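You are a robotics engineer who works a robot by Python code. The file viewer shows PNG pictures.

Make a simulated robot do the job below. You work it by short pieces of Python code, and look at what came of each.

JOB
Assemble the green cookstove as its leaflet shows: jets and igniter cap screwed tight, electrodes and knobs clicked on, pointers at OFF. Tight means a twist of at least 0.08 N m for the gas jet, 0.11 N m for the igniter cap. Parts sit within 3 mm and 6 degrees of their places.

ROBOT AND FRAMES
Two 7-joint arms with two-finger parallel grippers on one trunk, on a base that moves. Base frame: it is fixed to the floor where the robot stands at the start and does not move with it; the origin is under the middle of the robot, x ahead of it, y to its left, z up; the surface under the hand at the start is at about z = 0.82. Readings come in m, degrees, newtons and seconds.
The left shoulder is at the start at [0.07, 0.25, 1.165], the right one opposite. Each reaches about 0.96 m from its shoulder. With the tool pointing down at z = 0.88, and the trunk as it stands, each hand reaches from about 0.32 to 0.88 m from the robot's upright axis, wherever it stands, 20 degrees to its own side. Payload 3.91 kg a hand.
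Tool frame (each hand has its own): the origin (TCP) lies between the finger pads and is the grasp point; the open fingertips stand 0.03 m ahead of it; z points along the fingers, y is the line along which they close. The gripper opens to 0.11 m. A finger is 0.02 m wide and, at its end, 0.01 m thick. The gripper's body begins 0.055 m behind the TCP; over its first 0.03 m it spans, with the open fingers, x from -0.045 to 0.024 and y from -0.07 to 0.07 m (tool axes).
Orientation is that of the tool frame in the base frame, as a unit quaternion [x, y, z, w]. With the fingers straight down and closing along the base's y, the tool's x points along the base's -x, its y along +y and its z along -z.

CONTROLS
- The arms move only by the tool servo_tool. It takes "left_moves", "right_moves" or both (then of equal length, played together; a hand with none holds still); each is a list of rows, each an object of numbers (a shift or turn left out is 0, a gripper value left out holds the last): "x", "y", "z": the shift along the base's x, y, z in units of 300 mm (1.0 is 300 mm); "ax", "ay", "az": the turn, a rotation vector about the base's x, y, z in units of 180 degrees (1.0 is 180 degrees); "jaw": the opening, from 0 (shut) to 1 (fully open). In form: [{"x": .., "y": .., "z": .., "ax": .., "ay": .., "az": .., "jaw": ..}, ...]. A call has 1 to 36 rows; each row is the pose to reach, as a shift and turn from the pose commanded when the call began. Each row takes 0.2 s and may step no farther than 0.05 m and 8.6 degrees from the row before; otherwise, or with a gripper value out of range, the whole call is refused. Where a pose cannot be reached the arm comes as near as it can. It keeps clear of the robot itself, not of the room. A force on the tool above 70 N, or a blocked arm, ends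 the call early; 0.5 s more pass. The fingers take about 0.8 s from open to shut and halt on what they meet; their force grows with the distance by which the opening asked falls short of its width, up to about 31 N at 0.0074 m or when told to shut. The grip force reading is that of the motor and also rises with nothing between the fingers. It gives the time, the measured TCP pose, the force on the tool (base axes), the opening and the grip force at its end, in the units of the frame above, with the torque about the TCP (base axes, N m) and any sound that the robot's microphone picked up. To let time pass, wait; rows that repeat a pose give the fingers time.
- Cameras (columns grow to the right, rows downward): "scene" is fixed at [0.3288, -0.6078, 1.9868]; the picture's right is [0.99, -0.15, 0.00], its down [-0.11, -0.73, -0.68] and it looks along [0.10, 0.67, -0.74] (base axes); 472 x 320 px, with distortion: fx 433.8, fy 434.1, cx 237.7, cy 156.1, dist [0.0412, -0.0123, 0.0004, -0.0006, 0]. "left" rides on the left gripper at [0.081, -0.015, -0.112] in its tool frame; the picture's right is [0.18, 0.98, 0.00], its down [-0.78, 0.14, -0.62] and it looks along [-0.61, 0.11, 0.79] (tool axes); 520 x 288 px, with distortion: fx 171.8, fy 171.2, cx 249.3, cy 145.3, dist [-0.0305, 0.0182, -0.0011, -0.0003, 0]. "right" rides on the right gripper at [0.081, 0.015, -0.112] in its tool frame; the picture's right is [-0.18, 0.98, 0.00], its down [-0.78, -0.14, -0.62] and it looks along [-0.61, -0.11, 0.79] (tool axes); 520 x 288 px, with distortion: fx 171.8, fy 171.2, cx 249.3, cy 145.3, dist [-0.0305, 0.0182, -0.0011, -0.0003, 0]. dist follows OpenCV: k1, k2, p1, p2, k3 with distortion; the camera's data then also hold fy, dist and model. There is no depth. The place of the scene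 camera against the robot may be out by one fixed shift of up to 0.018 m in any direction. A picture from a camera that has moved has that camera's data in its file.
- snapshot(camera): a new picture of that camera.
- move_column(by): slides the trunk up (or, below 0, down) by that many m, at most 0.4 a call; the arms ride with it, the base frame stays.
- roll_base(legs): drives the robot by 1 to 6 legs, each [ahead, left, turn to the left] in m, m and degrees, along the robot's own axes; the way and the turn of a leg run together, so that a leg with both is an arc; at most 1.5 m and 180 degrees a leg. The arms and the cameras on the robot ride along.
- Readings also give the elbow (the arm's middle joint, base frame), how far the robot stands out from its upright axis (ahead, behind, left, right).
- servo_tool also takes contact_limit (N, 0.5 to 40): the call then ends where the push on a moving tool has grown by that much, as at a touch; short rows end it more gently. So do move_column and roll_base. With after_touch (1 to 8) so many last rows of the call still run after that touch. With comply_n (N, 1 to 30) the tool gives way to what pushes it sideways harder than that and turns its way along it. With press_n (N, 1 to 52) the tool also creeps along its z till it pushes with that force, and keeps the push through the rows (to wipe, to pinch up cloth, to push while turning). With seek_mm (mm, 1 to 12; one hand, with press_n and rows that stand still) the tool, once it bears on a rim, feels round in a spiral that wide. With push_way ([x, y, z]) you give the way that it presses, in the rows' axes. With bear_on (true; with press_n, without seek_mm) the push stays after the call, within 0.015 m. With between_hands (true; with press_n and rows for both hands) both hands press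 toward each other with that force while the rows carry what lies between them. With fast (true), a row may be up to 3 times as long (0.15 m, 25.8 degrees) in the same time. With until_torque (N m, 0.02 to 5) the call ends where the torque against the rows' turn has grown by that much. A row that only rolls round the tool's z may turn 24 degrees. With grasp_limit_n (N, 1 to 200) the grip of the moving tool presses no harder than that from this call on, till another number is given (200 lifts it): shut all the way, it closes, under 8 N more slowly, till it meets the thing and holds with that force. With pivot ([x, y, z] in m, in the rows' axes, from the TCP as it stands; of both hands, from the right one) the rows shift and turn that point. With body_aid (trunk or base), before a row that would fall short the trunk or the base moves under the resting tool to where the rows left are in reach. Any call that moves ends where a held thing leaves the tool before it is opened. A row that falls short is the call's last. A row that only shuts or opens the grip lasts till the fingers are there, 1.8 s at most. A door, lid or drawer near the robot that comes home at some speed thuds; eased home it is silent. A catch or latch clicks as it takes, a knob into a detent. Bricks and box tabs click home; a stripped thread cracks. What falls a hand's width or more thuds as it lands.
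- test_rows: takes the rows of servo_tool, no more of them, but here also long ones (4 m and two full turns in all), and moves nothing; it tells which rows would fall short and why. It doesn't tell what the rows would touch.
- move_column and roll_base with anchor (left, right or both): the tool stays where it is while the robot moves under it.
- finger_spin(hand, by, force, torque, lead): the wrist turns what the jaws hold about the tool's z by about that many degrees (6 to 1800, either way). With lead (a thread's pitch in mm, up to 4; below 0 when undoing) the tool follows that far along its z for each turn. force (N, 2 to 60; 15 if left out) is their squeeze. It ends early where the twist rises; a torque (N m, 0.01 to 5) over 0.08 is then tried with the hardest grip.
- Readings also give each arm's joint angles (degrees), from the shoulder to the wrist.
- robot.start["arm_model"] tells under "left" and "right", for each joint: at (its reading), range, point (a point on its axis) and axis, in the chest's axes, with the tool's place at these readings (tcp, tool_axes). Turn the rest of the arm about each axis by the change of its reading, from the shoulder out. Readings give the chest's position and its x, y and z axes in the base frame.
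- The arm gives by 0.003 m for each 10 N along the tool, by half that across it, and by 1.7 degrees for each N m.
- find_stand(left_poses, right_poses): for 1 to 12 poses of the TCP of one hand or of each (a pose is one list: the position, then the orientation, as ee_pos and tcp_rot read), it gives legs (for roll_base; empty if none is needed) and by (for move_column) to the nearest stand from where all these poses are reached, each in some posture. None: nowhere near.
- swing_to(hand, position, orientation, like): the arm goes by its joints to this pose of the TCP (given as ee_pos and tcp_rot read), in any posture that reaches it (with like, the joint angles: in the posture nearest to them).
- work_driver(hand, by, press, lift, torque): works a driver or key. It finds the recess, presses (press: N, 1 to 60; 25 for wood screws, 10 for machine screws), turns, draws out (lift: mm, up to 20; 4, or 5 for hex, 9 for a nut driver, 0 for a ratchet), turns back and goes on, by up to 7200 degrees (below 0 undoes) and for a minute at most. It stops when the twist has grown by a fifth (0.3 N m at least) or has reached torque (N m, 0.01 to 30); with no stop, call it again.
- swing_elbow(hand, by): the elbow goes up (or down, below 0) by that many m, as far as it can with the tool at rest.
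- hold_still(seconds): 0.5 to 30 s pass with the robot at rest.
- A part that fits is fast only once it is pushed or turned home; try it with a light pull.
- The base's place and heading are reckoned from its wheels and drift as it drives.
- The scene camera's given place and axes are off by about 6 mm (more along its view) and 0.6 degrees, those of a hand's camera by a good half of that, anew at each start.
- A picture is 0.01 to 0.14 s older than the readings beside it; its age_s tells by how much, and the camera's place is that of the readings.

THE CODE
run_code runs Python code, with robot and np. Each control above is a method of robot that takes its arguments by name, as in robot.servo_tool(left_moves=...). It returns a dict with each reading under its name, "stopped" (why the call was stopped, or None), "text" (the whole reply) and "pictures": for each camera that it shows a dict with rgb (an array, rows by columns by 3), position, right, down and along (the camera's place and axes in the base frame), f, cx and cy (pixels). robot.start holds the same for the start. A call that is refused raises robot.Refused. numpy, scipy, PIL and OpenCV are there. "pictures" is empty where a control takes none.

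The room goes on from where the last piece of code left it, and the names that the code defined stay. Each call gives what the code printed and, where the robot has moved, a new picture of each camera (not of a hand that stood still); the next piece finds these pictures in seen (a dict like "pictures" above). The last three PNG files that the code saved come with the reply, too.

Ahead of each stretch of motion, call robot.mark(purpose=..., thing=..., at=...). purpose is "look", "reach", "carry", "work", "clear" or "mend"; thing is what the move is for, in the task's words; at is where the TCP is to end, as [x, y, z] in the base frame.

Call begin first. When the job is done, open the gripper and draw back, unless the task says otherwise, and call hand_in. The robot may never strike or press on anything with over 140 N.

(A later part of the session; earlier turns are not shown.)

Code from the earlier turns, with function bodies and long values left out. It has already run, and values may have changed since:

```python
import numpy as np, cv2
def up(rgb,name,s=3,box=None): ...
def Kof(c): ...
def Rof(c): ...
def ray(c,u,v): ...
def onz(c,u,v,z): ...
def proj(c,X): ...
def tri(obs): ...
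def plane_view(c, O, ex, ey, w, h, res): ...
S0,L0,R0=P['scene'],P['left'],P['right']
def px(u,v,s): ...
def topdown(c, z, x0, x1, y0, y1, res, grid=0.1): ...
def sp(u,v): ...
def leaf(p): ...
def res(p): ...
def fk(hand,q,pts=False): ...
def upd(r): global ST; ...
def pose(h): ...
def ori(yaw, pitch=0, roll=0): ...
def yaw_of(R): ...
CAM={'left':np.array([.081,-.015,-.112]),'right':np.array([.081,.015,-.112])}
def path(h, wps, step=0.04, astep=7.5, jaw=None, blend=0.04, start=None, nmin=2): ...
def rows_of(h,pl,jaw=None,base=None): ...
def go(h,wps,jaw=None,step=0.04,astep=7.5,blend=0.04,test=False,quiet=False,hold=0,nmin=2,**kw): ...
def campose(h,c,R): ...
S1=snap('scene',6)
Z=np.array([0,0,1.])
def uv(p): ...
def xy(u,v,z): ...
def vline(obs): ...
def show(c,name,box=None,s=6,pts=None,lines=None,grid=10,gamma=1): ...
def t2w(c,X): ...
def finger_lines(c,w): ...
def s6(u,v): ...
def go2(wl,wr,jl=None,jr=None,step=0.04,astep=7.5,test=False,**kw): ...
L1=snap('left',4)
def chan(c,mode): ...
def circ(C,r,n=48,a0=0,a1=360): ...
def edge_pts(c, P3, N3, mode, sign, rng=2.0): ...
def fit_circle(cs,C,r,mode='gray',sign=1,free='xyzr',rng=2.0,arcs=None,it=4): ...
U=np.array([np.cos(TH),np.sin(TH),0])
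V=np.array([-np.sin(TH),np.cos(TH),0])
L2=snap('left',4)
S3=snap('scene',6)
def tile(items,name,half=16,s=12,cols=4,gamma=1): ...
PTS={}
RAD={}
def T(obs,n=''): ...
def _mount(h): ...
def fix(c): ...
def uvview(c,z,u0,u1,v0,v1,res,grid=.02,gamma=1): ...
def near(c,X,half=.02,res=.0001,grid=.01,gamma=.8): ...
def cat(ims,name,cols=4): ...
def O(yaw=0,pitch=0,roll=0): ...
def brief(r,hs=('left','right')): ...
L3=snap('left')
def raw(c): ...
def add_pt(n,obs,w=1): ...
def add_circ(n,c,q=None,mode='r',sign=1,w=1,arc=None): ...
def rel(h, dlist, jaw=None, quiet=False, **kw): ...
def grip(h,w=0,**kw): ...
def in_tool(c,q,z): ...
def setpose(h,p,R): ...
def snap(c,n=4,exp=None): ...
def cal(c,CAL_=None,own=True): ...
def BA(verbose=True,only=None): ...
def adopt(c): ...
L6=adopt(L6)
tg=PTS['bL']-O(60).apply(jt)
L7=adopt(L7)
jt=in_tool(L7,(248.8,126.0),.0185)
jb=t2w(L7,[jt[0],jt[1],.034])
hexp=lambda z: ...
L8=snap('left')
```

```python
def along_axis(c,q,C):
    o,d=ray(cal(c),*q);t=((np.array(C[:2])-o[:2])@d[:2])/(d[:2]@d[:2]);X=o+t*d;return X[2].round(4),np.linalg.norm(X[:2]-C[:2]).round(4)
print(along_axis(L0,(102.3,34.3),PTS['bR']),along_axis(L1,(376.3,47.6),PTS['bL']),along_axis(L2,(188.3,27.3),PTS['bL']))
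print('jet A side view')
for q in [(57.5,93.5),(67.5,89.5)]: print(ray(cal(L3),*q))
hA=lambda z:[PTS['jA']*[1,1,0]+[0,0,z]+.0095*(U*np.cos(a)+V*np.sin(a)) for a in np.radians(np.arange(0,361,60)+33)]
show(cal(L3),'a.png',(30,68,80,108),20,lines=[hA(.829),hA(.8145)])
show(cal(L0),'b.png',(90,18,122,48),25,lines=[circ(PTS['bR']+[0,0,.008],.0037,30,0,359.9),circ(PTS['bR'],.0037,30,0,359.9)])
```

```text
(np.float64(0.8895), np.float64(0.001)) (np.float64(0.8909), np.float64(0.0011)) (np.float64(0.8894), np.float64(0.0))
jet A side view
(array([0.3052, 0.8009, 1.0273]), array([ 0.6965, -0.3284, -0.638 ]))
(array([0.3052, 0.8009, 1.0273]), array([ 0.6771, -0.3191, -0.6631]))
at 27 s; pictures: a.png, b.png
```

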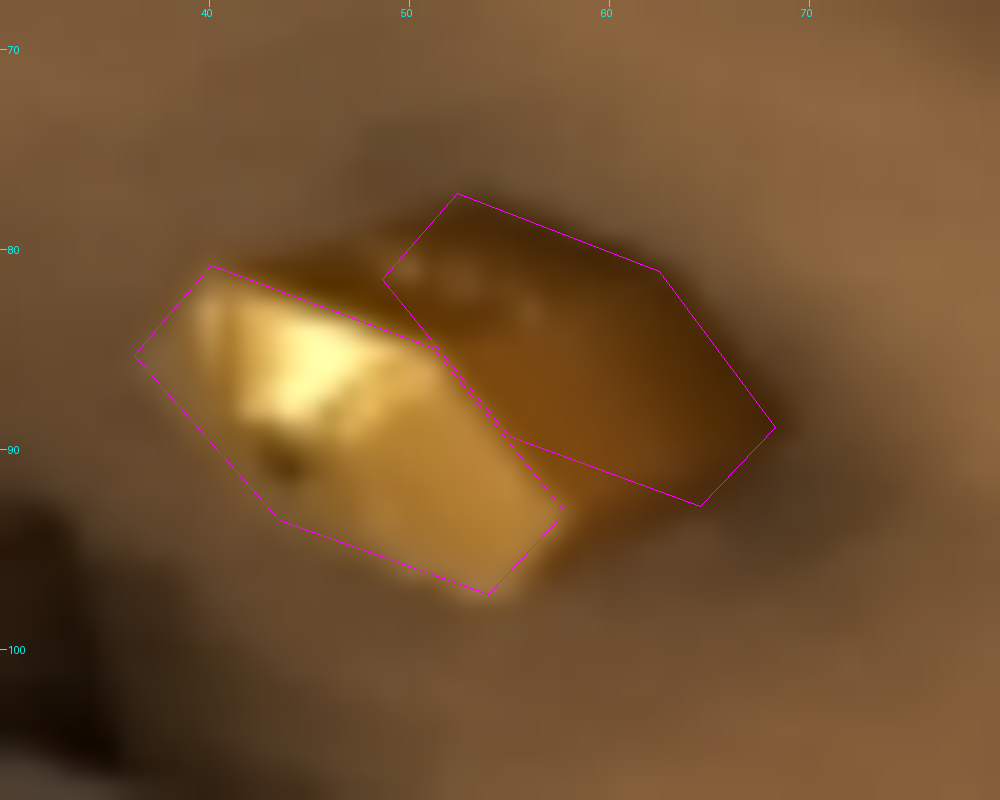

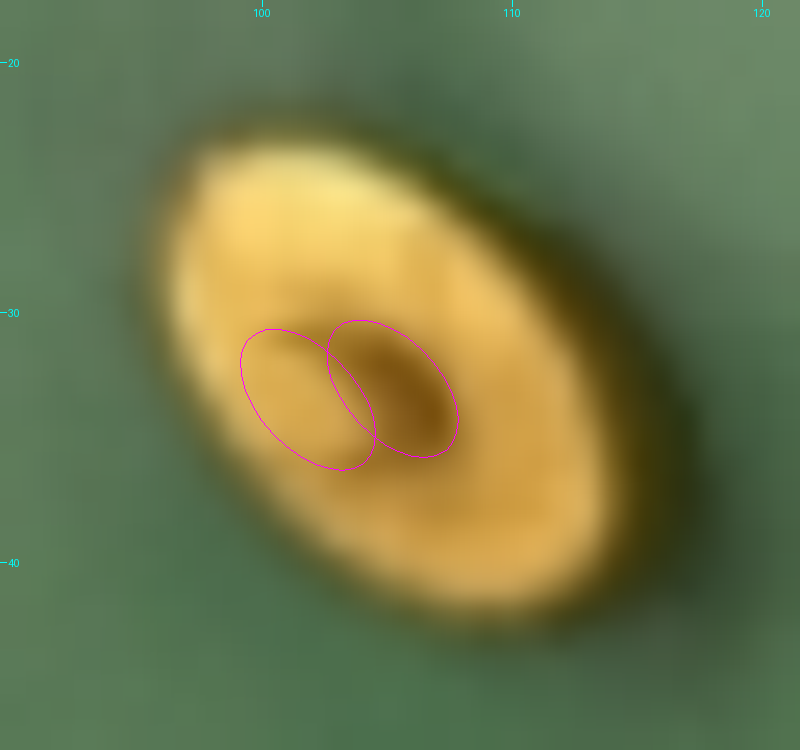

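```python
pv=pose('left')[1].apply([.002,.0003,0])
r=rel('left',[(0,0,0,-8*i) for i in range(1,24)],press_n=3,comply_n=2,until_torque=.07,pivot=pv.tolist())
L9=snap('left');print(uv(pose('left')[0]),L9['dcam'])
show(L9,'l.png',(225,90,275,140),20,lines=[circ(PTS['bL'],.013,40,0,359.9)])
```

```text
t 32.7 stopped: None
left uvz [0.5297 0.3689 0.9226] yaw -124.2 z [-0.013 -0.    -1.   ] F [-4.5  0.7  3.4] T [-0.01 -0.03  0.06] w 0.0179 18.6 
   q [56.5, 55.7, -74.1, 125.9, 68.4, -90.8, -56.6] elb [0.372 0.701 1.117] out 0.644
  > left joints allow a turn about the tool's z of: [120.0, -240.0]
[0.53   0.3689 0.9222] [ 0.0005  0.0001 -0.0007]
at 33 s; pictures: scene, left, l.png
```

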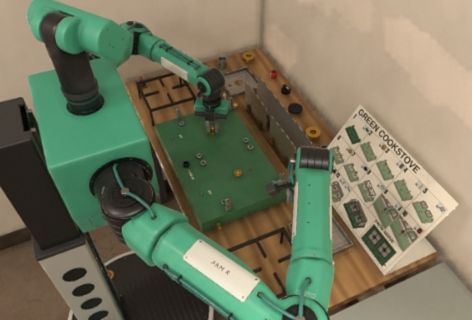

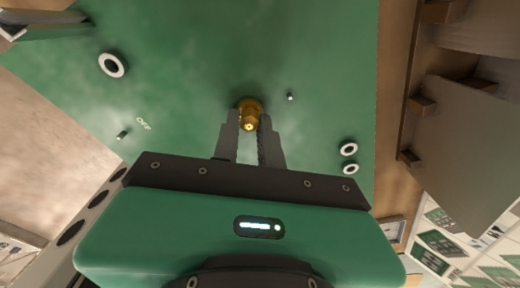

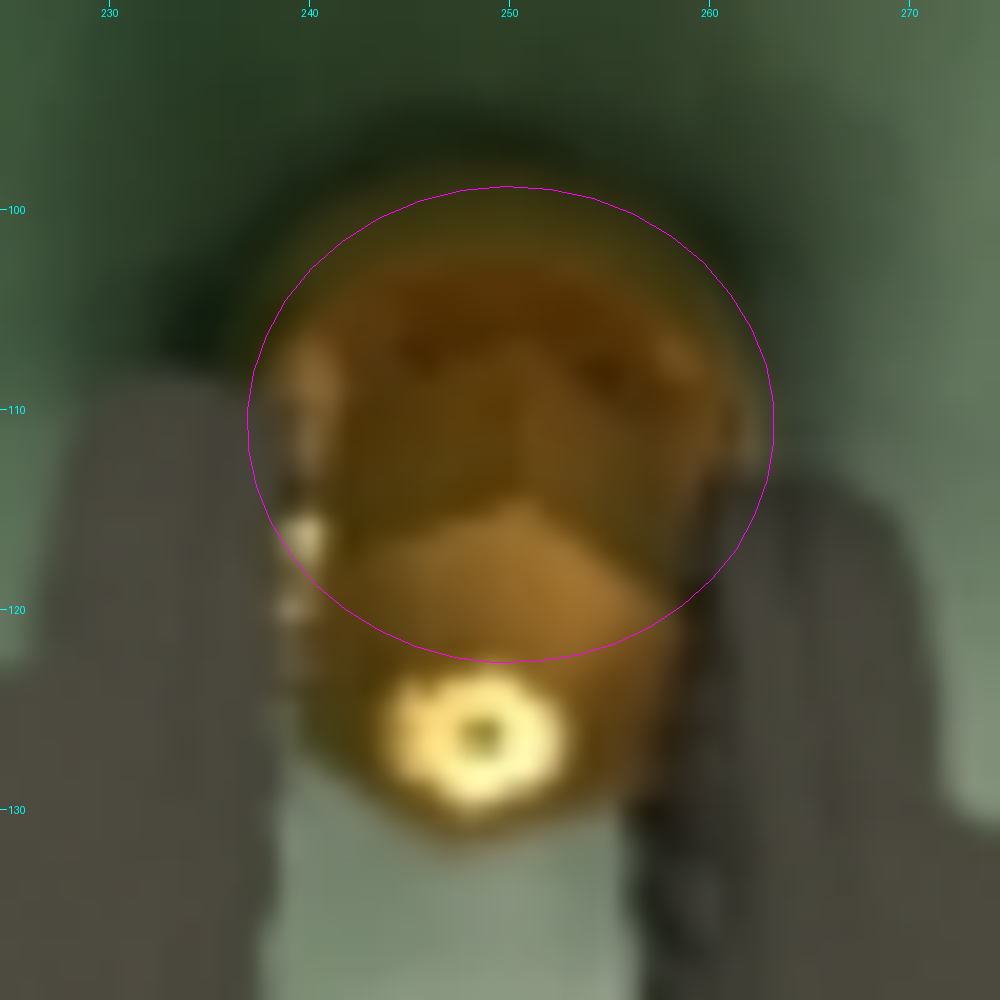

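```python
print(add_circ('s5',L9,(112,65)),add_circ('s2',L9,(349,148.5)),add_circ('s3',L9,(350,168.5)),add_circ('bL',L9,(249,113),'rg',1,arc=(5,115),w=.3))
tile([(L9,(290,97)),(L9,(122,135)),(L7,(402,97)),(L9,(144,124))],'a.png',gamma=.8)
add_pt('pL',[(L9,(290.1,97.3))])
BA(only=['bL','pL','s2','s3','s5','s1','bR','jA'])
for c in (L7,L9):
    c=cal(c);Ri=c['tcp'][1].inv();print(uv(c['tcp'][0]),'stud in tool',Ri.apply(PTS['bL']-c['tcp'][0]),in_tool(c,(248.8,126.0),.0185))
```

```text
(array([111.0284,  65.378 ]), 0.11) (array([348.5329, 149.0349]), 0.11) (array([350.4615, 168.6969]), 0.08) (array([249.3563, 114.1693]), 0.22)
rms px 0.13061939334187614
left [ 1.5  1.  -2.3 -2.3 -3.  -1. ]
right [-2.4  1.3  1.5 -2.   2.1 -7.2]
scene [ 12.6  -7.7 -13.5  -3.3   8.5   0.6]
odo [ 1.2 -0.4  1.4]
last poses [[0.1, 0.0, -0.1], [0.0, -0.7, -0.5], [-0.1, -0.9, 0.1], [1.1, 0.5, 0.2]]
bL [0.5326 0.372  0.8827] 1.2
pL [0.5746 0.372  0.8832] 0.5
s2 [0.6206 0.284  0.8834] 0.2
s3 [0.6208 0.248  0.8831] 0.3
s5 [0.4443 0.4597 0.8832] 0.4
s1 [0.6205 0.4601 0.8831] 0.2
bR [0.5332 0.1596 0.8822] 0.1
jA [0.6899 0.5234 0.8331] 0.2
[0.5341 0.3743 0.9235] stud in tool [0.003  0.0001 0.0408] [0.0015 0.0006 0.0185]
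[0.5311 0.3694 0.9225] stud in tool [0.0033 0.0002 0.0398] [0.0015 0.0006 0.0185]
at 33 s; pictures: a.png
```

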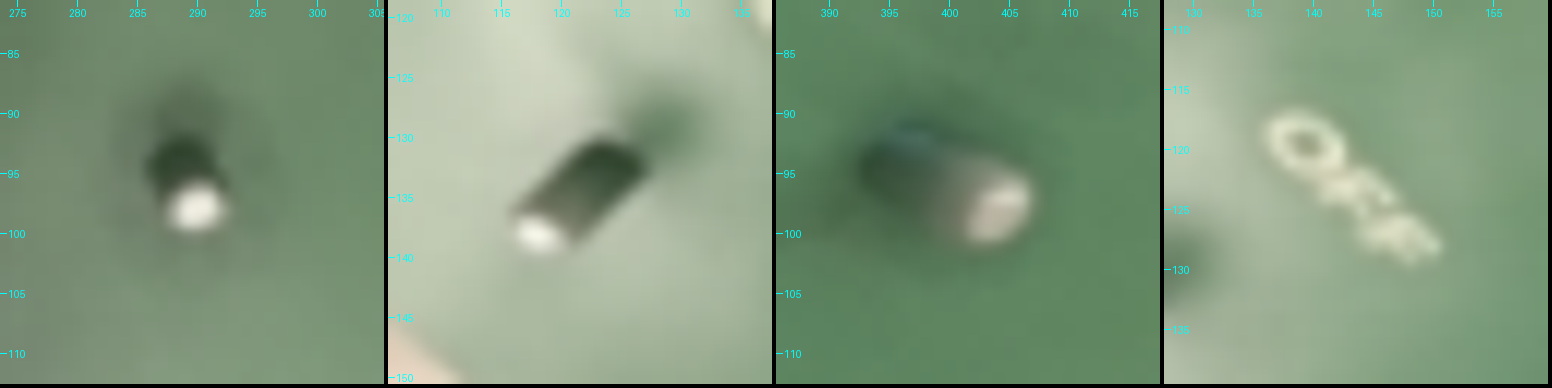

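```python
adopt(L9)
r=grip('left',.026,quiet=True);brief(r,('left',))
L10=snap('left')
print(add_circ('s5',L10),add_circ('s2',L10),add_circ('s3',L10))
BA(False);L10=adopt(L10);print(uv(L10['tcp'][0]))
tg=PTS['bL'].copy();tg[2]=pose('left')[0][2]
r=go('left',[(tg,O(-124))])
robot.grasp_limit=None
r=upd(robot.finger_spin(hand='left',by=1080,force=15,torque=.12,lead=1.5));brief(r,('left',))
L11=snap('left')
show(L11,'l.png',(215,85,285,145),16,lines=[circ(PTS['bL'],.013,40,0,359.9)])
```

```text
t 33.6 stopped: None
left uvz [0.5298 0.3693 0.9229] yaw -124.2 z [-0.013 -0.    -1.   ] F [-0.8 -0.3  0.2] T [ 0.01 -0.01  0.02] w 0.0261 0.0 
   q [56.5, 55.8, -74.1, 126.0, 68.5, -90.8, -56.6] elb [0.367 0.706 1.115] out 0.645
  > left joints allow a turn about the tool's z of: [120.0, -240.0]
(array([111.6053,  65.971 ]), 0.18) (array([348.2369, 149.1929]), 0.12) (array([350.1749, 168.7502]), 0.09)
[0.5313 0.3698 0.923 ]
t 34.3 stopped: None
left uvz [0.5324 0.3699 0.9213] yaw -124.0 z [ 0.002  0.001 -1.   ] F [ 0.8 -0.5 -0.3] T [0.01 0.02 0.02] w 0.0261 0.2 
   q [56.4, 55.9, -74.1, 126.0, 67.6, -90.4, -56.7] elb [0.368 0.705 1.118] out 0.645
  > left joints allow a turn about the tool's z of: [120.0, -240.0]
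t 99.7 stopped: the twist at the wrist rose to the torque asked for
left uvz [0.5322 0.3732 0.9195] yaw -66.9 z [ 0.008 -0.015 -1.   ] F [-0.3 -0.3  1.1] T [0.01 0.01 0.  ] w 0.0286 0.0 
   q [39.7, 52.1, -54.4, 126.0, 62.5, -99.3, -5.1] elb [0.338 0.69  1.053] out 0.636
  > fingers rolled: 899.0
  > strokes: 9
  > stopped: the twist at the wrist rose to the torque asked for
at 100 s; pictures: scene, left, l.png
```

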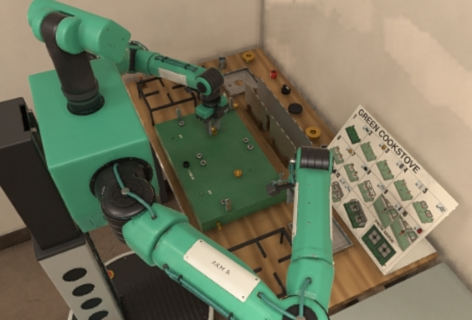

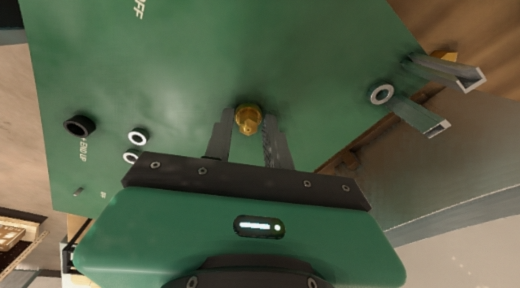

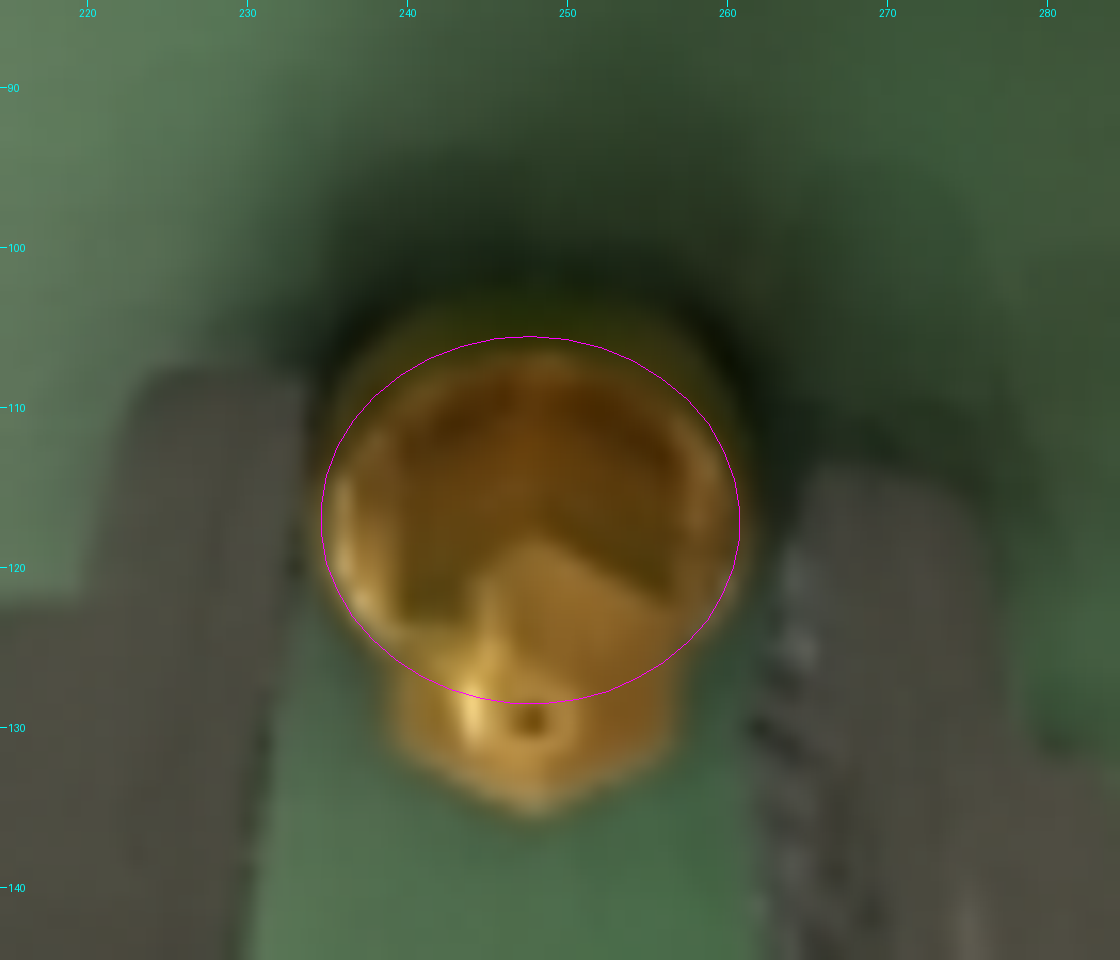

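```python
PTS['s6']=xy(.444,.284,.883);PTS['s7']=xy(.444,.248,.883);RAD['s6']=RAD['s7']=.0096
print(add_circ('s1',L11,(381,94)),add_circ('s6',L11,(138,136)),add_circ('s6',S1,s6(416,692)),add_circ('bL',L11,(248,118),'rg',1,arc=(40,190),w=.4))
BA(only=['bL','s1','s6'])
print(along_axis(L11,(247.8,129.6),PTS['bL']),along_axis(L7,(248.8,126.0),PTS['bL']),along_axis(L9,(248.8,126.2),PTS['bL']))
uvview(L11,.875,.33,.48,.10,.42,.00022,.02,.8).save('a.png')
tile([(L11,(79,126)),(L11,(78,192))],'b.png',half=22,s=14,gamma=.6)
```

```text
(array([381.4321,  94.3629]), 0.14) (array([136.7503, 138.1919]), 0.24) (array([198.9039, 155.036 ]), 0.28) (array([247.9895, 118.4408]), 0.12)
rms px 0.12707365622759415
left [ 1.5  1.  -2.4 -2.3 -2.8 -1.1]
right [-2.4  1.2  1.5 -2.4  2.2 -7.5]
scene [ 11.9  -7.2 -12.7  -3.8   8.2   0.2]
odo [ 1.2 -0.4  1.2]
last poses [[-0.1, -0.9, 0.2], [1.0, 0.3, 0.3], [0.3, 0.1, -0.2], [-0.2, 0.2, -0.1]]
bL [0.5326 0.3719 0.883 ] 1.1
s1 [0.6204 0.4599 0.8833] 0.2
s6 [0.4449 0.2839 0.883 ] 0.1
(np.float64(0.9036), np.float64(0.0002)) (np.float64(0.9075), np.float64(0.0002)) (np.float64(0.9073), np.float64(0.0002))
at 100 s; pictures: a.png, b.png
```

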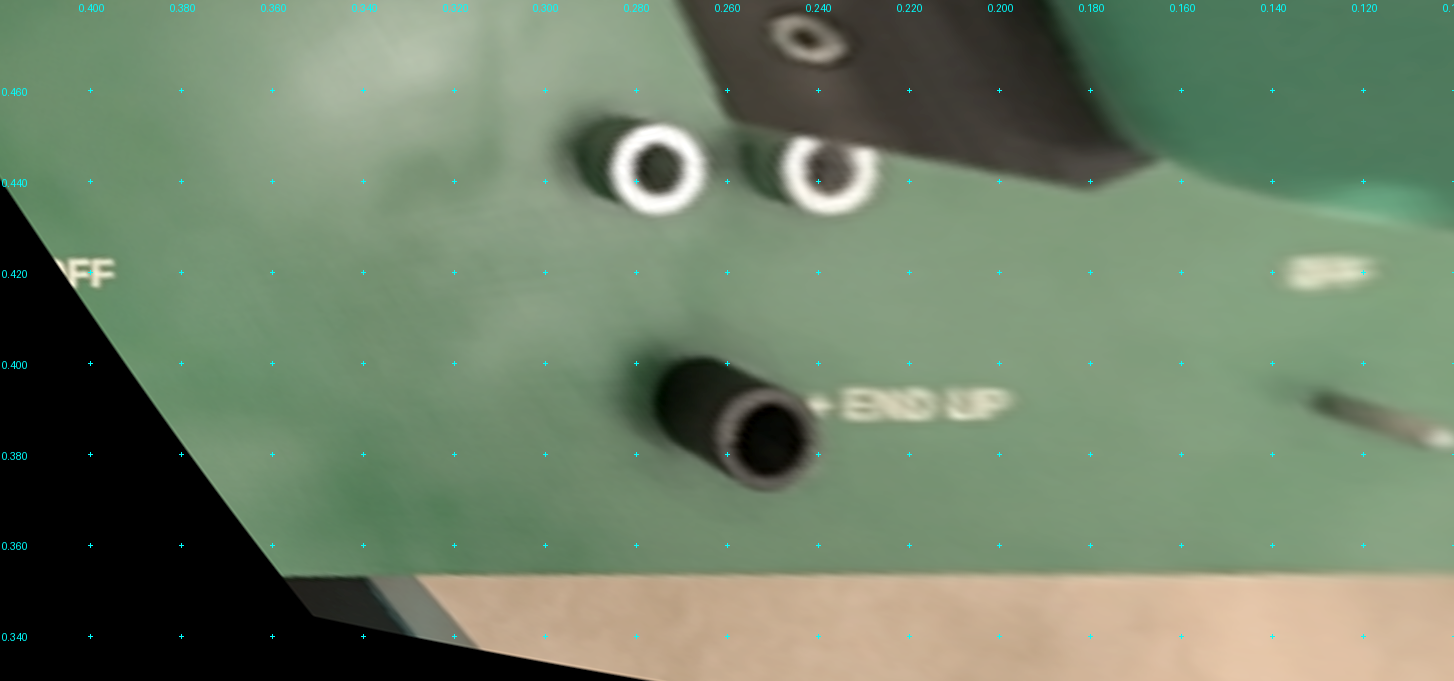

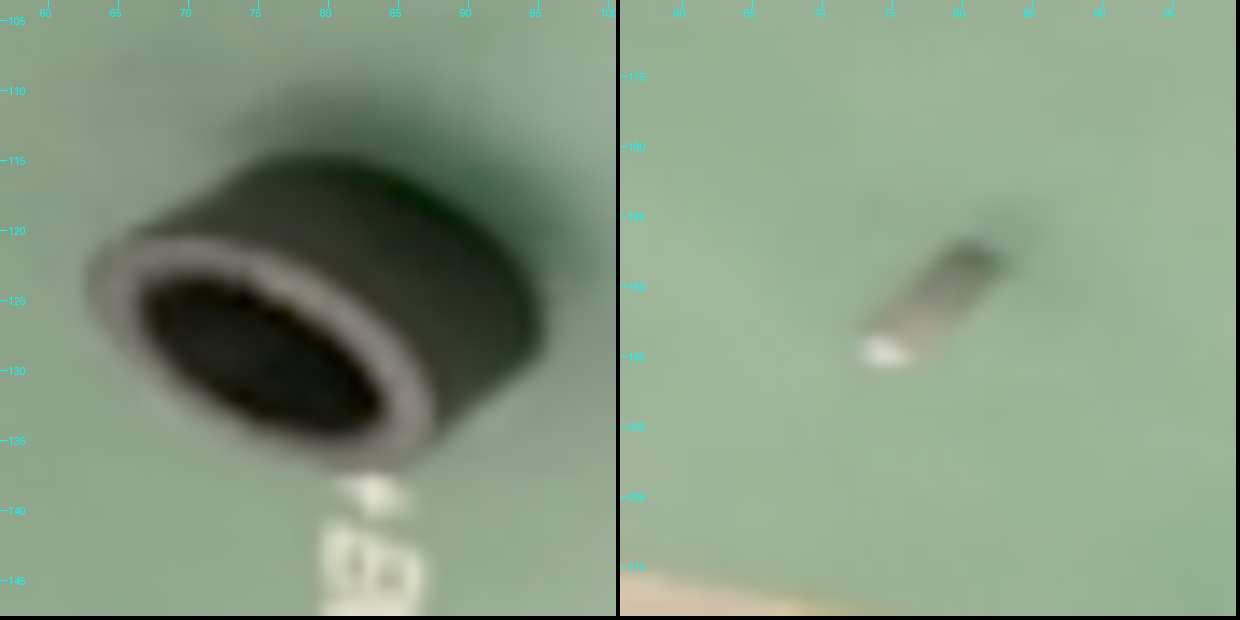

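```python
S4=snap('scene',6)
cat([show(cal(L3),None,(0,70,110,190),6,gamma=.7),show(cal(L9),None,(370,0,520,150),5,gamma=.7)],'a.png')
cat([show(S0,None,(195,25,260,105),9,gamma=.7),show(S4,None,(180,70,245,150),9,gamma=.7),show(S3,None,(175,15,240,95),9,gamma=.7)],'b.png')
show(cal(L11),'c.png',(340,20,520,200),6,gamma=.7)
```

```text
at 100 s; pictures: a.png, b.png, c.png
```

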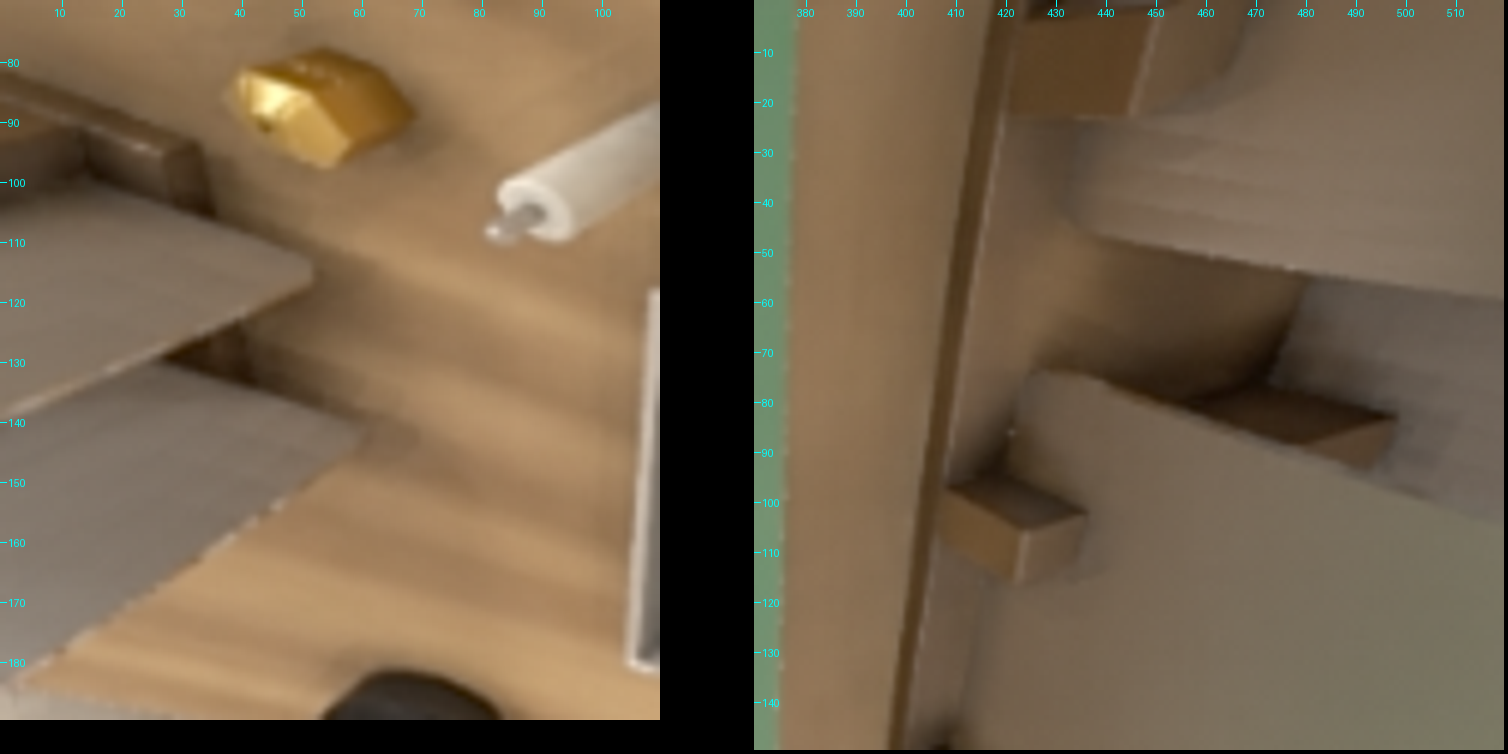

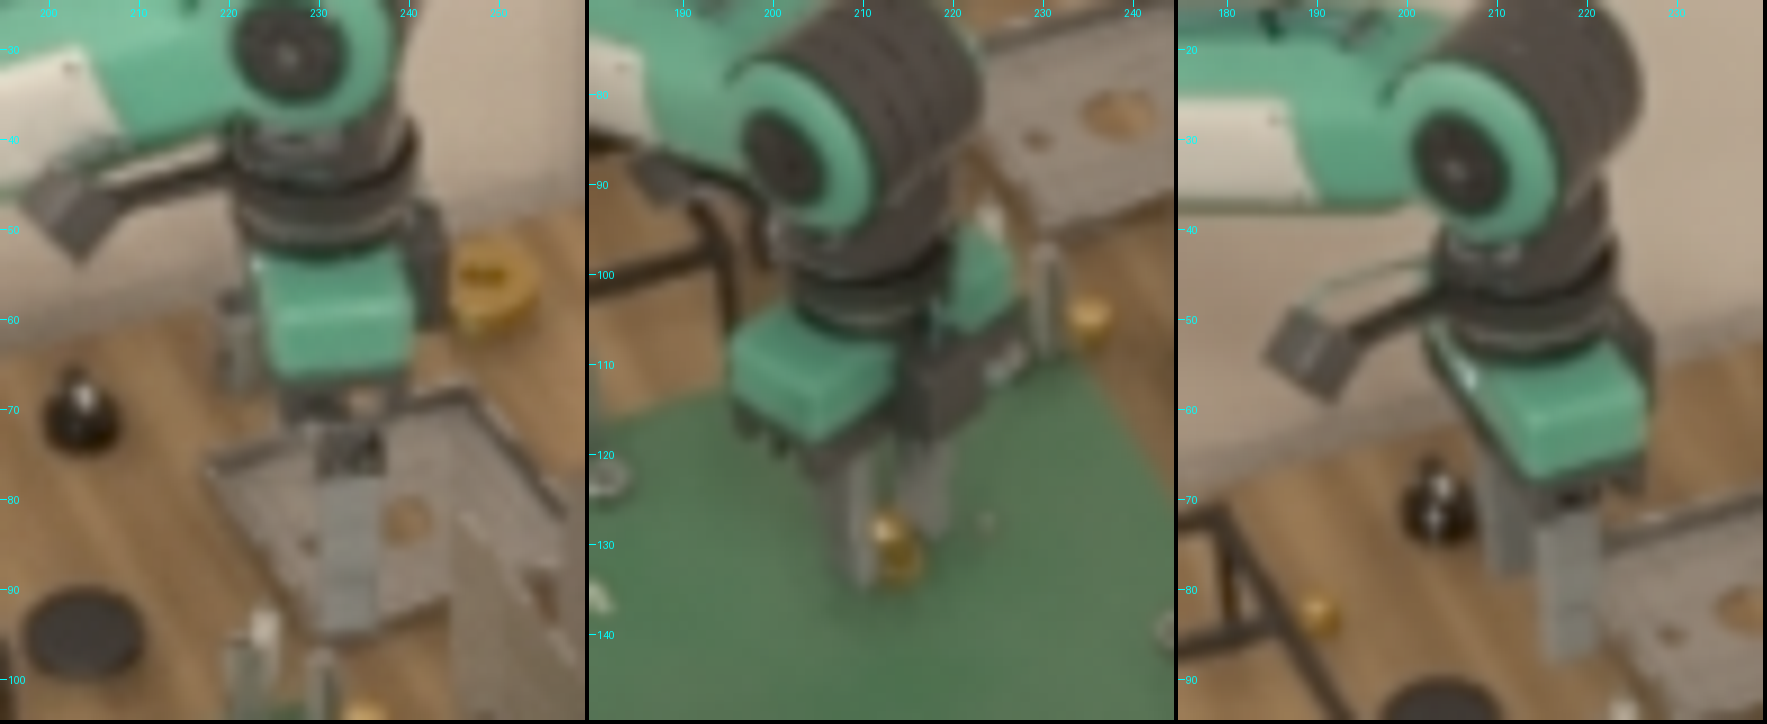

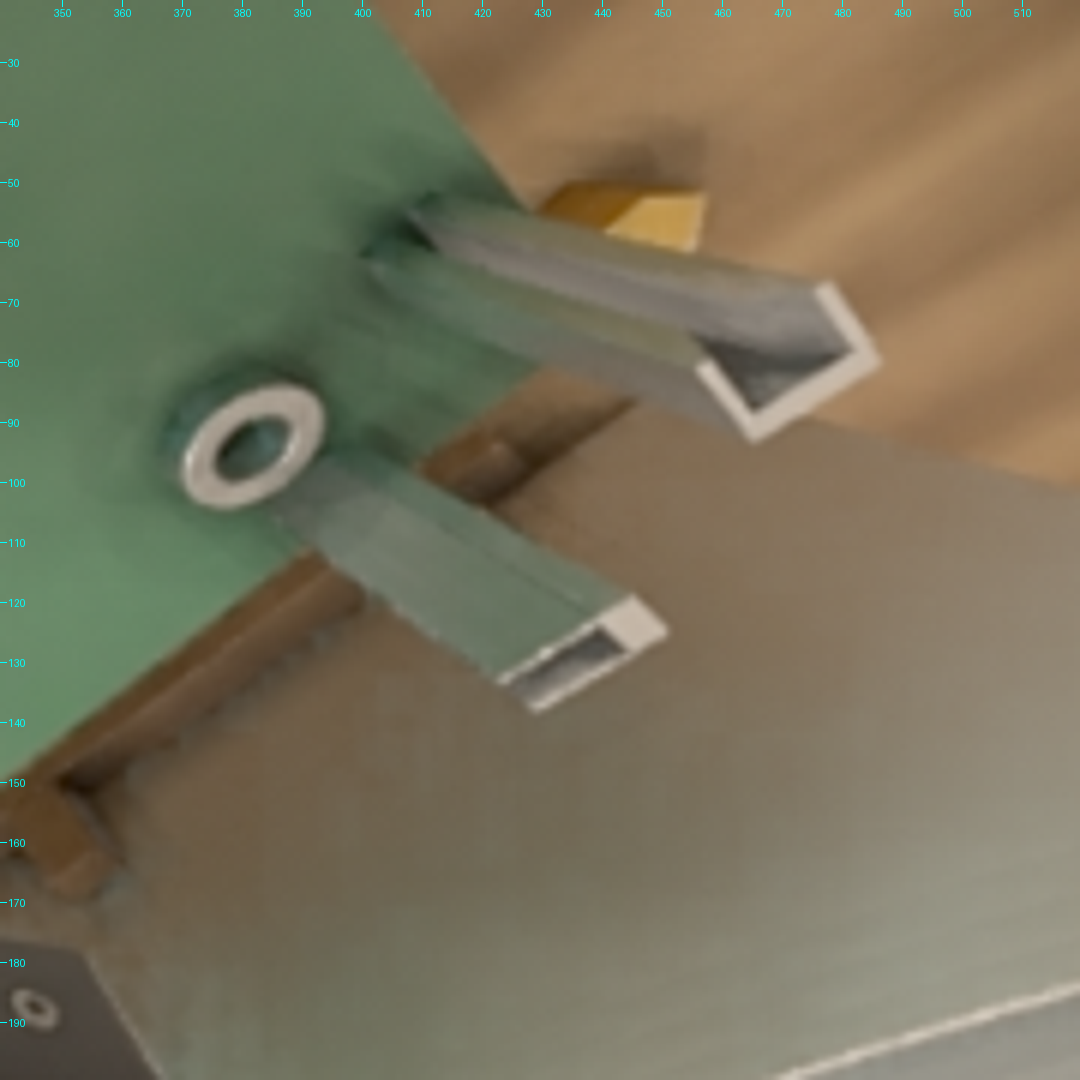

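```python
def VL(obs): 
    c=vline([(cal(c),*q) for c,q in obs]);return uv([*c,0])[:2]
print('side L end',VL([(L3,(45,120)),(L3,(3,137)),(L11,(480,91)),(L11,(515,99))]))
print('back L end',VL([(L3,(55,148)),(L3,(5,181)),(L1,px(1215,505,3)),(L1,px(1255,548,3))]))
for q in [(75,255),(405,275),(125,190),(370,213)]:
    o,d=ray(cal(L2),*q);c=cal(L2);Ri=c['tcp'][1].inv();o=Ri.apply(o-c['tcp'][0]);d=Ri.apply(d);print(o+d*(.024-o[0])/d[0])
def boxpts(lo,hi,res=.005):
    g=[np.linspace(a,b,max(2,int(np.ceil((b-a)/res))+1)) for a,b in zip(lo,hi)];G=np.stack(np.meshgrid(*g,indexing='ij'),-1).reshape(-1,3)
    return G[(np.isclose(G,lo)|np.isclose(G,hi)).any(1)]
def sph(c,r,n=200):
    i=np.arange(n)+.5;ph=np.arccos(1-2*i/n);t=np.pi*(1+5**.5)*i;return np.array(c)+r*np.c_[np.cos(t)*np.sin(ph),np.sin(t)*np.sin(ph),np.cos(ph)]
from functools import lru_cache
@lru_cache(None)
def gpts(h,w):
    G={}
    G['tips']=np.vstack([boxpts([-.01,w/2,.008],[.01,w/2+.01,.033])*[1,s,1] for s in(1,-1)])
    G['fing']=np.vstack([boxpts([-.011,w/2,-.055],[.011,w/2+.018,.008])*[1,s,1] for s in(1,-1)])
    y=max(.054,w/2+.016)
    G['rail']=boxpts([-.024,-y,-.072],[.024,y,-.054]);G['body']=boxpts([-.025,-.062,-.11],[.025,.062,-.072])
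    G['box']=boxpts([-.045,-.035,-.12],[-.024,.035,-.055]);G['wrist']=np.vstack([sph([0,0,-.125],.037),sph([0,0,-.15],.037),sph([0,0,-.19],.058)])
    G['cam']=np.vstack([sph(CAM[h]+[.008,0,-.011],.026),sph(CAM[h]*[.65,.6,1]+[0,0,-.022],.012)])
    return G
OB={}
def ob(n,u0,u1,v0,v1,z0,z1): OB[n]=(np.array([u0,v0,z0]),np.array([u1,v1,z1]))
ob('stove',.353,.657,.033,.499,.8,.876)
for n,(a,b) in dict(pSL=(.619,.488),pBL=(.643,.462),pFL=(.447,.488),pSR=(.619,.044),pBR=(.643,.070),pFR=(.447,.044)).items(): ob(n,a-.008,a+.008,b-.008,b+.008,.8,.926)
ob('sideL',.724,.732,.335,.522,.8,.946);ob('sideR',.725,.733,.125,.312,.8,.946);ob('back',.777,.792,.122,.522,.8,.948);ob('rack',.705,.81,.14,.497,.8,.845)
ob('wallB',.95,1.2,-.4,1,0,2);ob('wallL',-1,1.2,.865,1,0,2)
ob('elA',.66,.672,.573,.585,.8,.862);ob('trayA',.69,.845,.585,.735,.8,.83);ob('grateA',.352,.542,.552,.742,.8,.903)
MUV=np.array([U,V,Z])
def clear(h,p,R,w,skip=(),top=3):
    out=[]
    for g,Pp in gpts(h,round(w,3)).items():
        X=(p+R.apply(Pp))@MUV.T
        for n,(lo,hi) in OB.items():
            if n in skip: continue
            d=np.maximum(lo-X,X-hi);s=np.linalg.norm(np.maximum(d,0),axis=1)+np.minimum(d.max(1),0)
            out.append((round(float(s.min()),4),g,n))
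    return sorted(out)[:top]
jAc=xy(.690,.5234,.8235)
res_=[]
for yaw in(-87,-27,33,93):
    for pitch in(-25,-20,-15,-10,0,10,15,20,25,30):
        R=O(yaw,pitch);p=jAc-R.apply([0,0,.026]);c=clear('left',p,R,.028);res_.append((c[0][0],yaw,pitch,c))
for x in sorted(res_,key=lambda x:-x[0])[:10]:print(x)
```

```text
side L end [0.7315 0.5217]
back L end [0.7902 0.5237]
[ 0.024  -0.0503 -0.0968]
[ 0.024   0.0493 -0.0969]
[ 0.024  -0.0494 -0.0758]
[ 0.024   0.0504 -0.0747]
(0.0033, -87, 30, [(0.0033, 'fing', 'sideL'), (0.0048, 'box', 'sideL'), (0.0094, 'tips', 'sideL')])
(0.002, 93, -25, [(0.002, 'fing', 'sideL'), (0.0094, 'tips', 'sideL'), (0.0147, 'tips', 'stove')])
(0.0018, 93, -20, [(0.0018, 'fing', 'sideL'), (0.008, 'rail', 'sideL'), (0.0094, 'tips', 'sideL')])
(0.0007, 93, -15, [(0.0007, 'rail', 'sideL'), (0.0017, 'fing', 'sideL'), (0.0046, 'body', 'sideL')])
(-0.0004, 33, 20, [(-0.0004, 'fing', 'rack'), (0.0001, 'body', 'pBL'), (0.0027, 'box', 'sideL')])
(-0.0013, -87, 25, [(-0.0013, 'box', 'sideL'), (0.002, 'fing', 'sideL'), (0.0094, 'tips', 'sideL')])
(-0.0017, -87, 20, [(-0.0017, 'box', 'sideL'), (0.0018, 'fing', 'sideL'), (0.008, 'rail', 'sideL')])
(-0.0021, -87, 15, [(-0.0021, 'box', 'sideL'), (0.0007, 'rail', 'sideL'), (0.0017, 'fing', 'sideL')])
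(-0.003, -27, 10, [(-0.003, 'body', 'pSL'), (0.0017, 'box', 'sideL'), (0.0023, 'rail', 'pSL')])
(-0.0035, -87, 10, [(-0.0035, 'body', 'sideL'), (-0.0025, 'box', 'sideL'), (-0.0024, 'rail', 'sideL')])
at 100 s; pictures: none, as the robot has not moved
```

```python
@lru_cache(None)
def gpts(h,w):
    G={}
    G['tips']=np.vstack([boxpts([-.01,w/2,.008],[.01,w/2+.01,.033])*[1,s,1] for s in(1,-1)])
    G['fing']=np.vstack([boxpts([-.011,w/2,-.055],[.011,w/2+.016,.008])*[1,s,1] for s in(1,-1)])
    y=max(.053,w/2+.016)
    G['rail']=boxpts([-.024,-y,-.072],[.024,y,-.054]);G['body']=boxpts([-.025,-.052,-.11],[.025,.052,-.072])
    G['box']=boxpts([-.045,-.03,-.12],[-.024,.03,-.055]);G['wrist']=np.vstack([sph([0,0,-.125],.037),sph([0,0,-.15],.037),sph([0,0,-.19],.058)])
    G['cam']=np.vstack([sph(CAM[h]+[.008,0,-.011],.026),sph(CAM[h]*[.65,.6,1]+[0,0,-.022],.012)])
    return G
ob('sideL',.728,.735,.335,.523,.8,.946);ob('back',.786,.794,.122,.524,.8,.948);ob('rack',.71,.81,.14,.49,.8,.845)
res_=[]
for yaw in list(range(-110,-9,10))+list(range(0,130,10)):
    for pitch in(-25,-20,-15,-10,10,15,20,25,30):
        R=O(yaw,pitch);p=jAc-R.apply([0,0,.026]);c=clear('left',p,R,.028);res_.append((c[0][0],yaw,pitch,c))
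for x in sorted(res_,key=lambda x:-x[0])[:14]:print(x)
```

```text
(0.0113, -70, 30, [(0.0113, 'tips', 'sideL'), (0.014, 'fing', 'sideL'), (0.0145, 'fing', 'stove')])
(0.0113, -60, 30, [(0.0113, 'tips', 'sideL'), (0.0115, 'fing', 'stove'), (0.0157, 'fing', 'elA')])
(0.0113, 110, -25, [(0.0113, 'tips', 'sideL'), (0.0123, 'fing', 'sideL'), (0.0132, 'fing', 'stove')])
(0.011, -60, 25, [(0.011, 'fing', 'stove'), (0.0114, 'tips', 'sideL'), (0.0131, 'box', 'sideL')])
(0.011, -50, 25, [(0.011, 'fing', 'stove'), (0.0129, 'rail', 'pSL'), (0.0136, 'tips', 'sideL')])
(0.011, -50, 30, [(0.011, 'fing', 'stove'), (0.0127, 'fing', 'elA'), (0.0129, 'rail', 'pSL')])
(0.011, 120, -25, [(0.011, 'fing', 'stove'), (0.0114, 'tips', 'sideL'), (0.0159, 'rail', 'pSL')])
(0.0108, 120, -20, [(0.0108, 'fing', 'stove'), (0.0115, 'tips', 'sideL'), (0.0153, 'rail', 'pSL')])
(0.0108, 120, -15, [(0.0108, 'fing', 'stove'), (0.0117, 'tips', 'sideL'), (0.0137, 'fing', 'sideL')])
(0.0107, 110, -20, [(0.0107, 'fing', 'sideL'), (0.0114, 'tips', 'sideL'), (0.012, 'fing', 'stove')])
(0.0102, -50, 20, [(0.0102, 'box', 'sideL'), (0.011, 'fing', 'stove'), (0.0129, 'rail', 'pSL')])
(0.0098, -80, 30, [(0.0098, 'fing', 'sideL'), (0.0113, 'box', 'sideL'), (0.0123, 'tips', 'sideL')])
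(0.0097, 120, -10, [(0.0097, 'rail', 'sideL'), (0.0108, 'fing', 'stove'), (0.0118, 'body', 'sideL')])
(0.0093, 110, -15, [(0.0093, 'fing', 'sideL'), (0.0109, 'fing', 'stove'), (0.0111, 'rail', 'sideL')])
at 100 s; pictures: none, as the robot has not moved
```

```python
def chk(h,wps,w,skip=(),**kw):
    pl=path(h,wps,**kw);cs=[clear(h,p,R,w,skip,1)[0]+(i,) for i,(p,R) in enumerate(pl)];print(len(pl),'rows; min clearance',sorted(cs)[:3]);return pl
Rg=O(105,-22);zg=Rg.apply([0,0,1]);pg=xy(.690,.5234,.8215)-zg*.0235
print(uv(pg),clear('left',pg,Rg,.03),'lowest',min((pg+Rg.apply([s*.01,0,.035]))[2] for s in(-1,1)))
wps=[(xy(.533,.374,.965),O(-55)),(xy(.58,.48,1.01),O(20,0)),(pg-zg*.135,O(90,-16)),(pg-zg*.05,Rg)]
chk('left',wps,.03,astep=8.2);go('left',wps,astep=8.2,test=True)
```

```text
[0.6877 0.5319 0.8433] [(0.0081, 'fing', 'sideL'), (0.0105, 'tips', 'sideL'), (0.0128, 'fing', 'stove')] lowest 0.8070913197383228
23 rows; min clearance [(0.0199, 'tips', 'sideL', 22), (0.024, 'tips', 'elA', 21), (0.0271, 'tips', 'stove', 0)]
23 every row is in reach
at 100 s; pictures: scene
```

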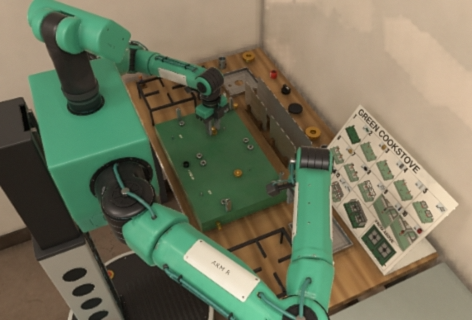

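```python
pg=xy(.690,.5234,.825)-zg*.029
print(uv(pg),clear('left',pg,Rg,.028),'lowest',min((pg+Rg.apply([s*.01,0,.035]))[2] for s in(-1,1)))
wps=[(xy(.533,.374,.965),O(-55)),(xy(.58,.48,1.01),O(20,0)),(pg-zg*.13,O(90,-16)),(pg-zg*.045,Rg)]
chk('left',wps,.03,astep=8.2)
robot.mark(purpose='reach',thing='gas jet',at=pg.tolist())
r=go('left',wps,astep=8.2,jaw=.028)
L12=snap('left')
show(L12,'l.png',(190,60,310,160),10,pts=[PTS['jA'],PTS['eA']])
```

```text
[0.6872 0.5339 0.8519] [(0.0103, 'fing', 'sideL'), (0.012, 'tips', 'sideL'), (0.0148, 'tips', 'stove')] lowest 0.8156908309384402
23 rows; min clearance [(0.02, 'tips', 'sideL', 22), (0.0255, 'tips', 'sideL', 21), (0.0271, 'tips', 'stove', 0)]
t 104.8 stopped: None
left uvz [0.6834 0.5495 0.8931] yaw 104.9 z [ 0.094 -0.36  -0.928] F [ 0.5  0.1 -0.4] T [-0.01  0.04  0.01] w 0.0286 0.0 
   q [33.2, 56.9, -34.9, 89.4, 81.1, -80.8, 121.5] elb [0.305 0.715 1.065] out 0.66
  > left joints allow a turn about the tool's z of: [290.0, -50.0]
at 105 s; pictures: scene, left, l.png
```

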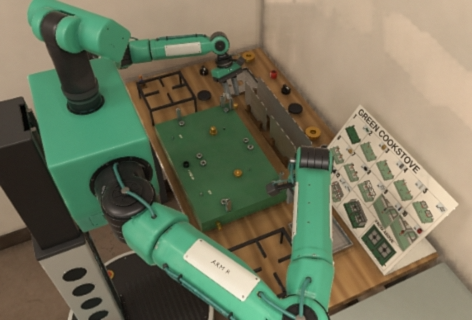

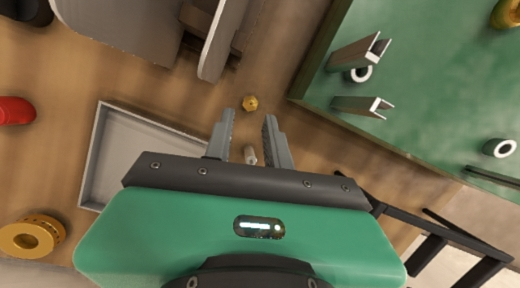

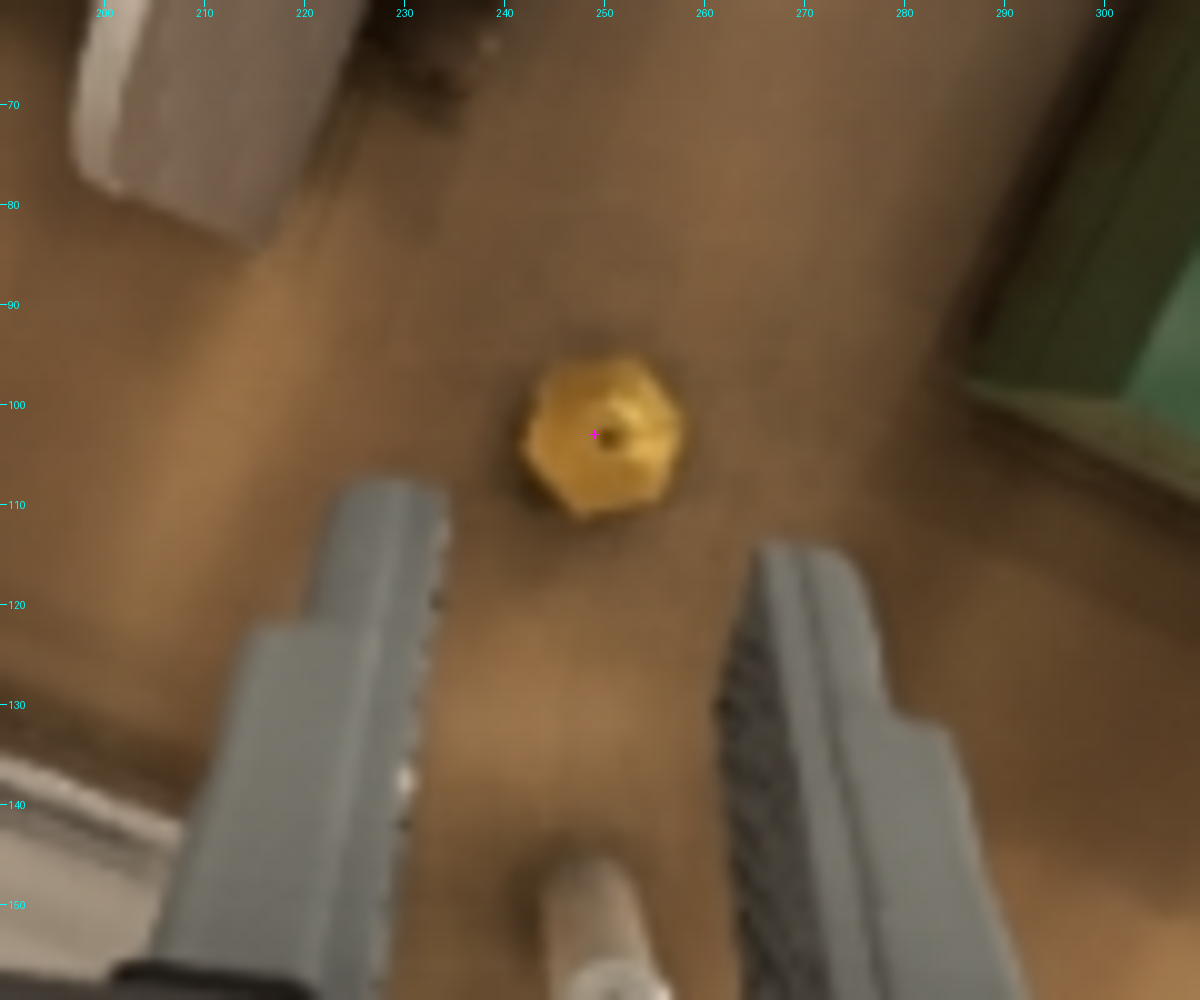

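```python
add_pt('jA',[(L12,(250.4,103.1))]);print(add_circ('s5',L12,(504,148)))
BA(only=['jA','s5','bR']);L12=adopt(L12)
pg=PTS['jA']*[1,1,0]+[0,0,.825]-zg*.029;print(uv(pg))
r=go('left',[(pg-zg*.012,Rg)],step=.02,quiet=True)
r=go('left',[(pg,Rg)],step=.005,contact_limit=4)
r=grip('left',0,grasp_limit_n=20)
L13=snap('left')
show(L13,'l.png',(200,80,300,160),12,pts=[PTS['jA']])
```

```text
(array([504.5284, 148.4513]), 0.22)
rms px 0.1270382099380839
left [ 1.5  0.9 -2.6 -2.5 -1.9 -0.7]
right [-2.5  1.2  1.4 -2.2  2.8 -7.4]
scene [ 12.2  -7.6 -12.7  -3.7   8.4   0.5]
odo [ 1.5 -0.7  1.8]
last poses [[0.9, 0.2, 0.2], [0.3, 0.0, -0.3], [-0.2, 0.2, -0.1], [0.5, 0.5, 0.2]]
jA [0.6891 0.5233 0.8337] 0.2
s5 [0.4442 0.4596 0.8834] 0.4
bR [0.5331 0.1595 0.8825] 0.1
[0.6863 0.5337 0.8519]
t 106.9 stopped: None
left uvz [0.6869 0.5335 0.8516] yaw 105.2 z [ 0.097 -0.362 -0.927] F [-0.2 -0.9  0. ] T [ 0.02 -0.04  0.01] w 0.0286 0.1 
   q [31.2, 53.9, -36.2, 87.3, 78.6, -77.4, 120.9] elb [0.306 0.7   1.042] out 0.648
  > left joints allow a turn about the tool's z of: [290.0, -50.0]
t 108.0 stopped: None
left uvz [0.6846 0.5333 0.8513] yaw 105.1 z [ 0.098 -0.367 -0.925] F [-0.1  1.1  0.3] T [-0.02  0.01 -0.01] w 0.0179 18.1 
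   q [31.1, 53.9, -36.0, 87.3, 78.7, -77.2, 120.6] elb [0.307 0.698 1.044] out 0.648
  > left joints allow a turn about the tool's z of: [290.0, -50.0]
at 108 s; pictures: scene, left, l.png
```

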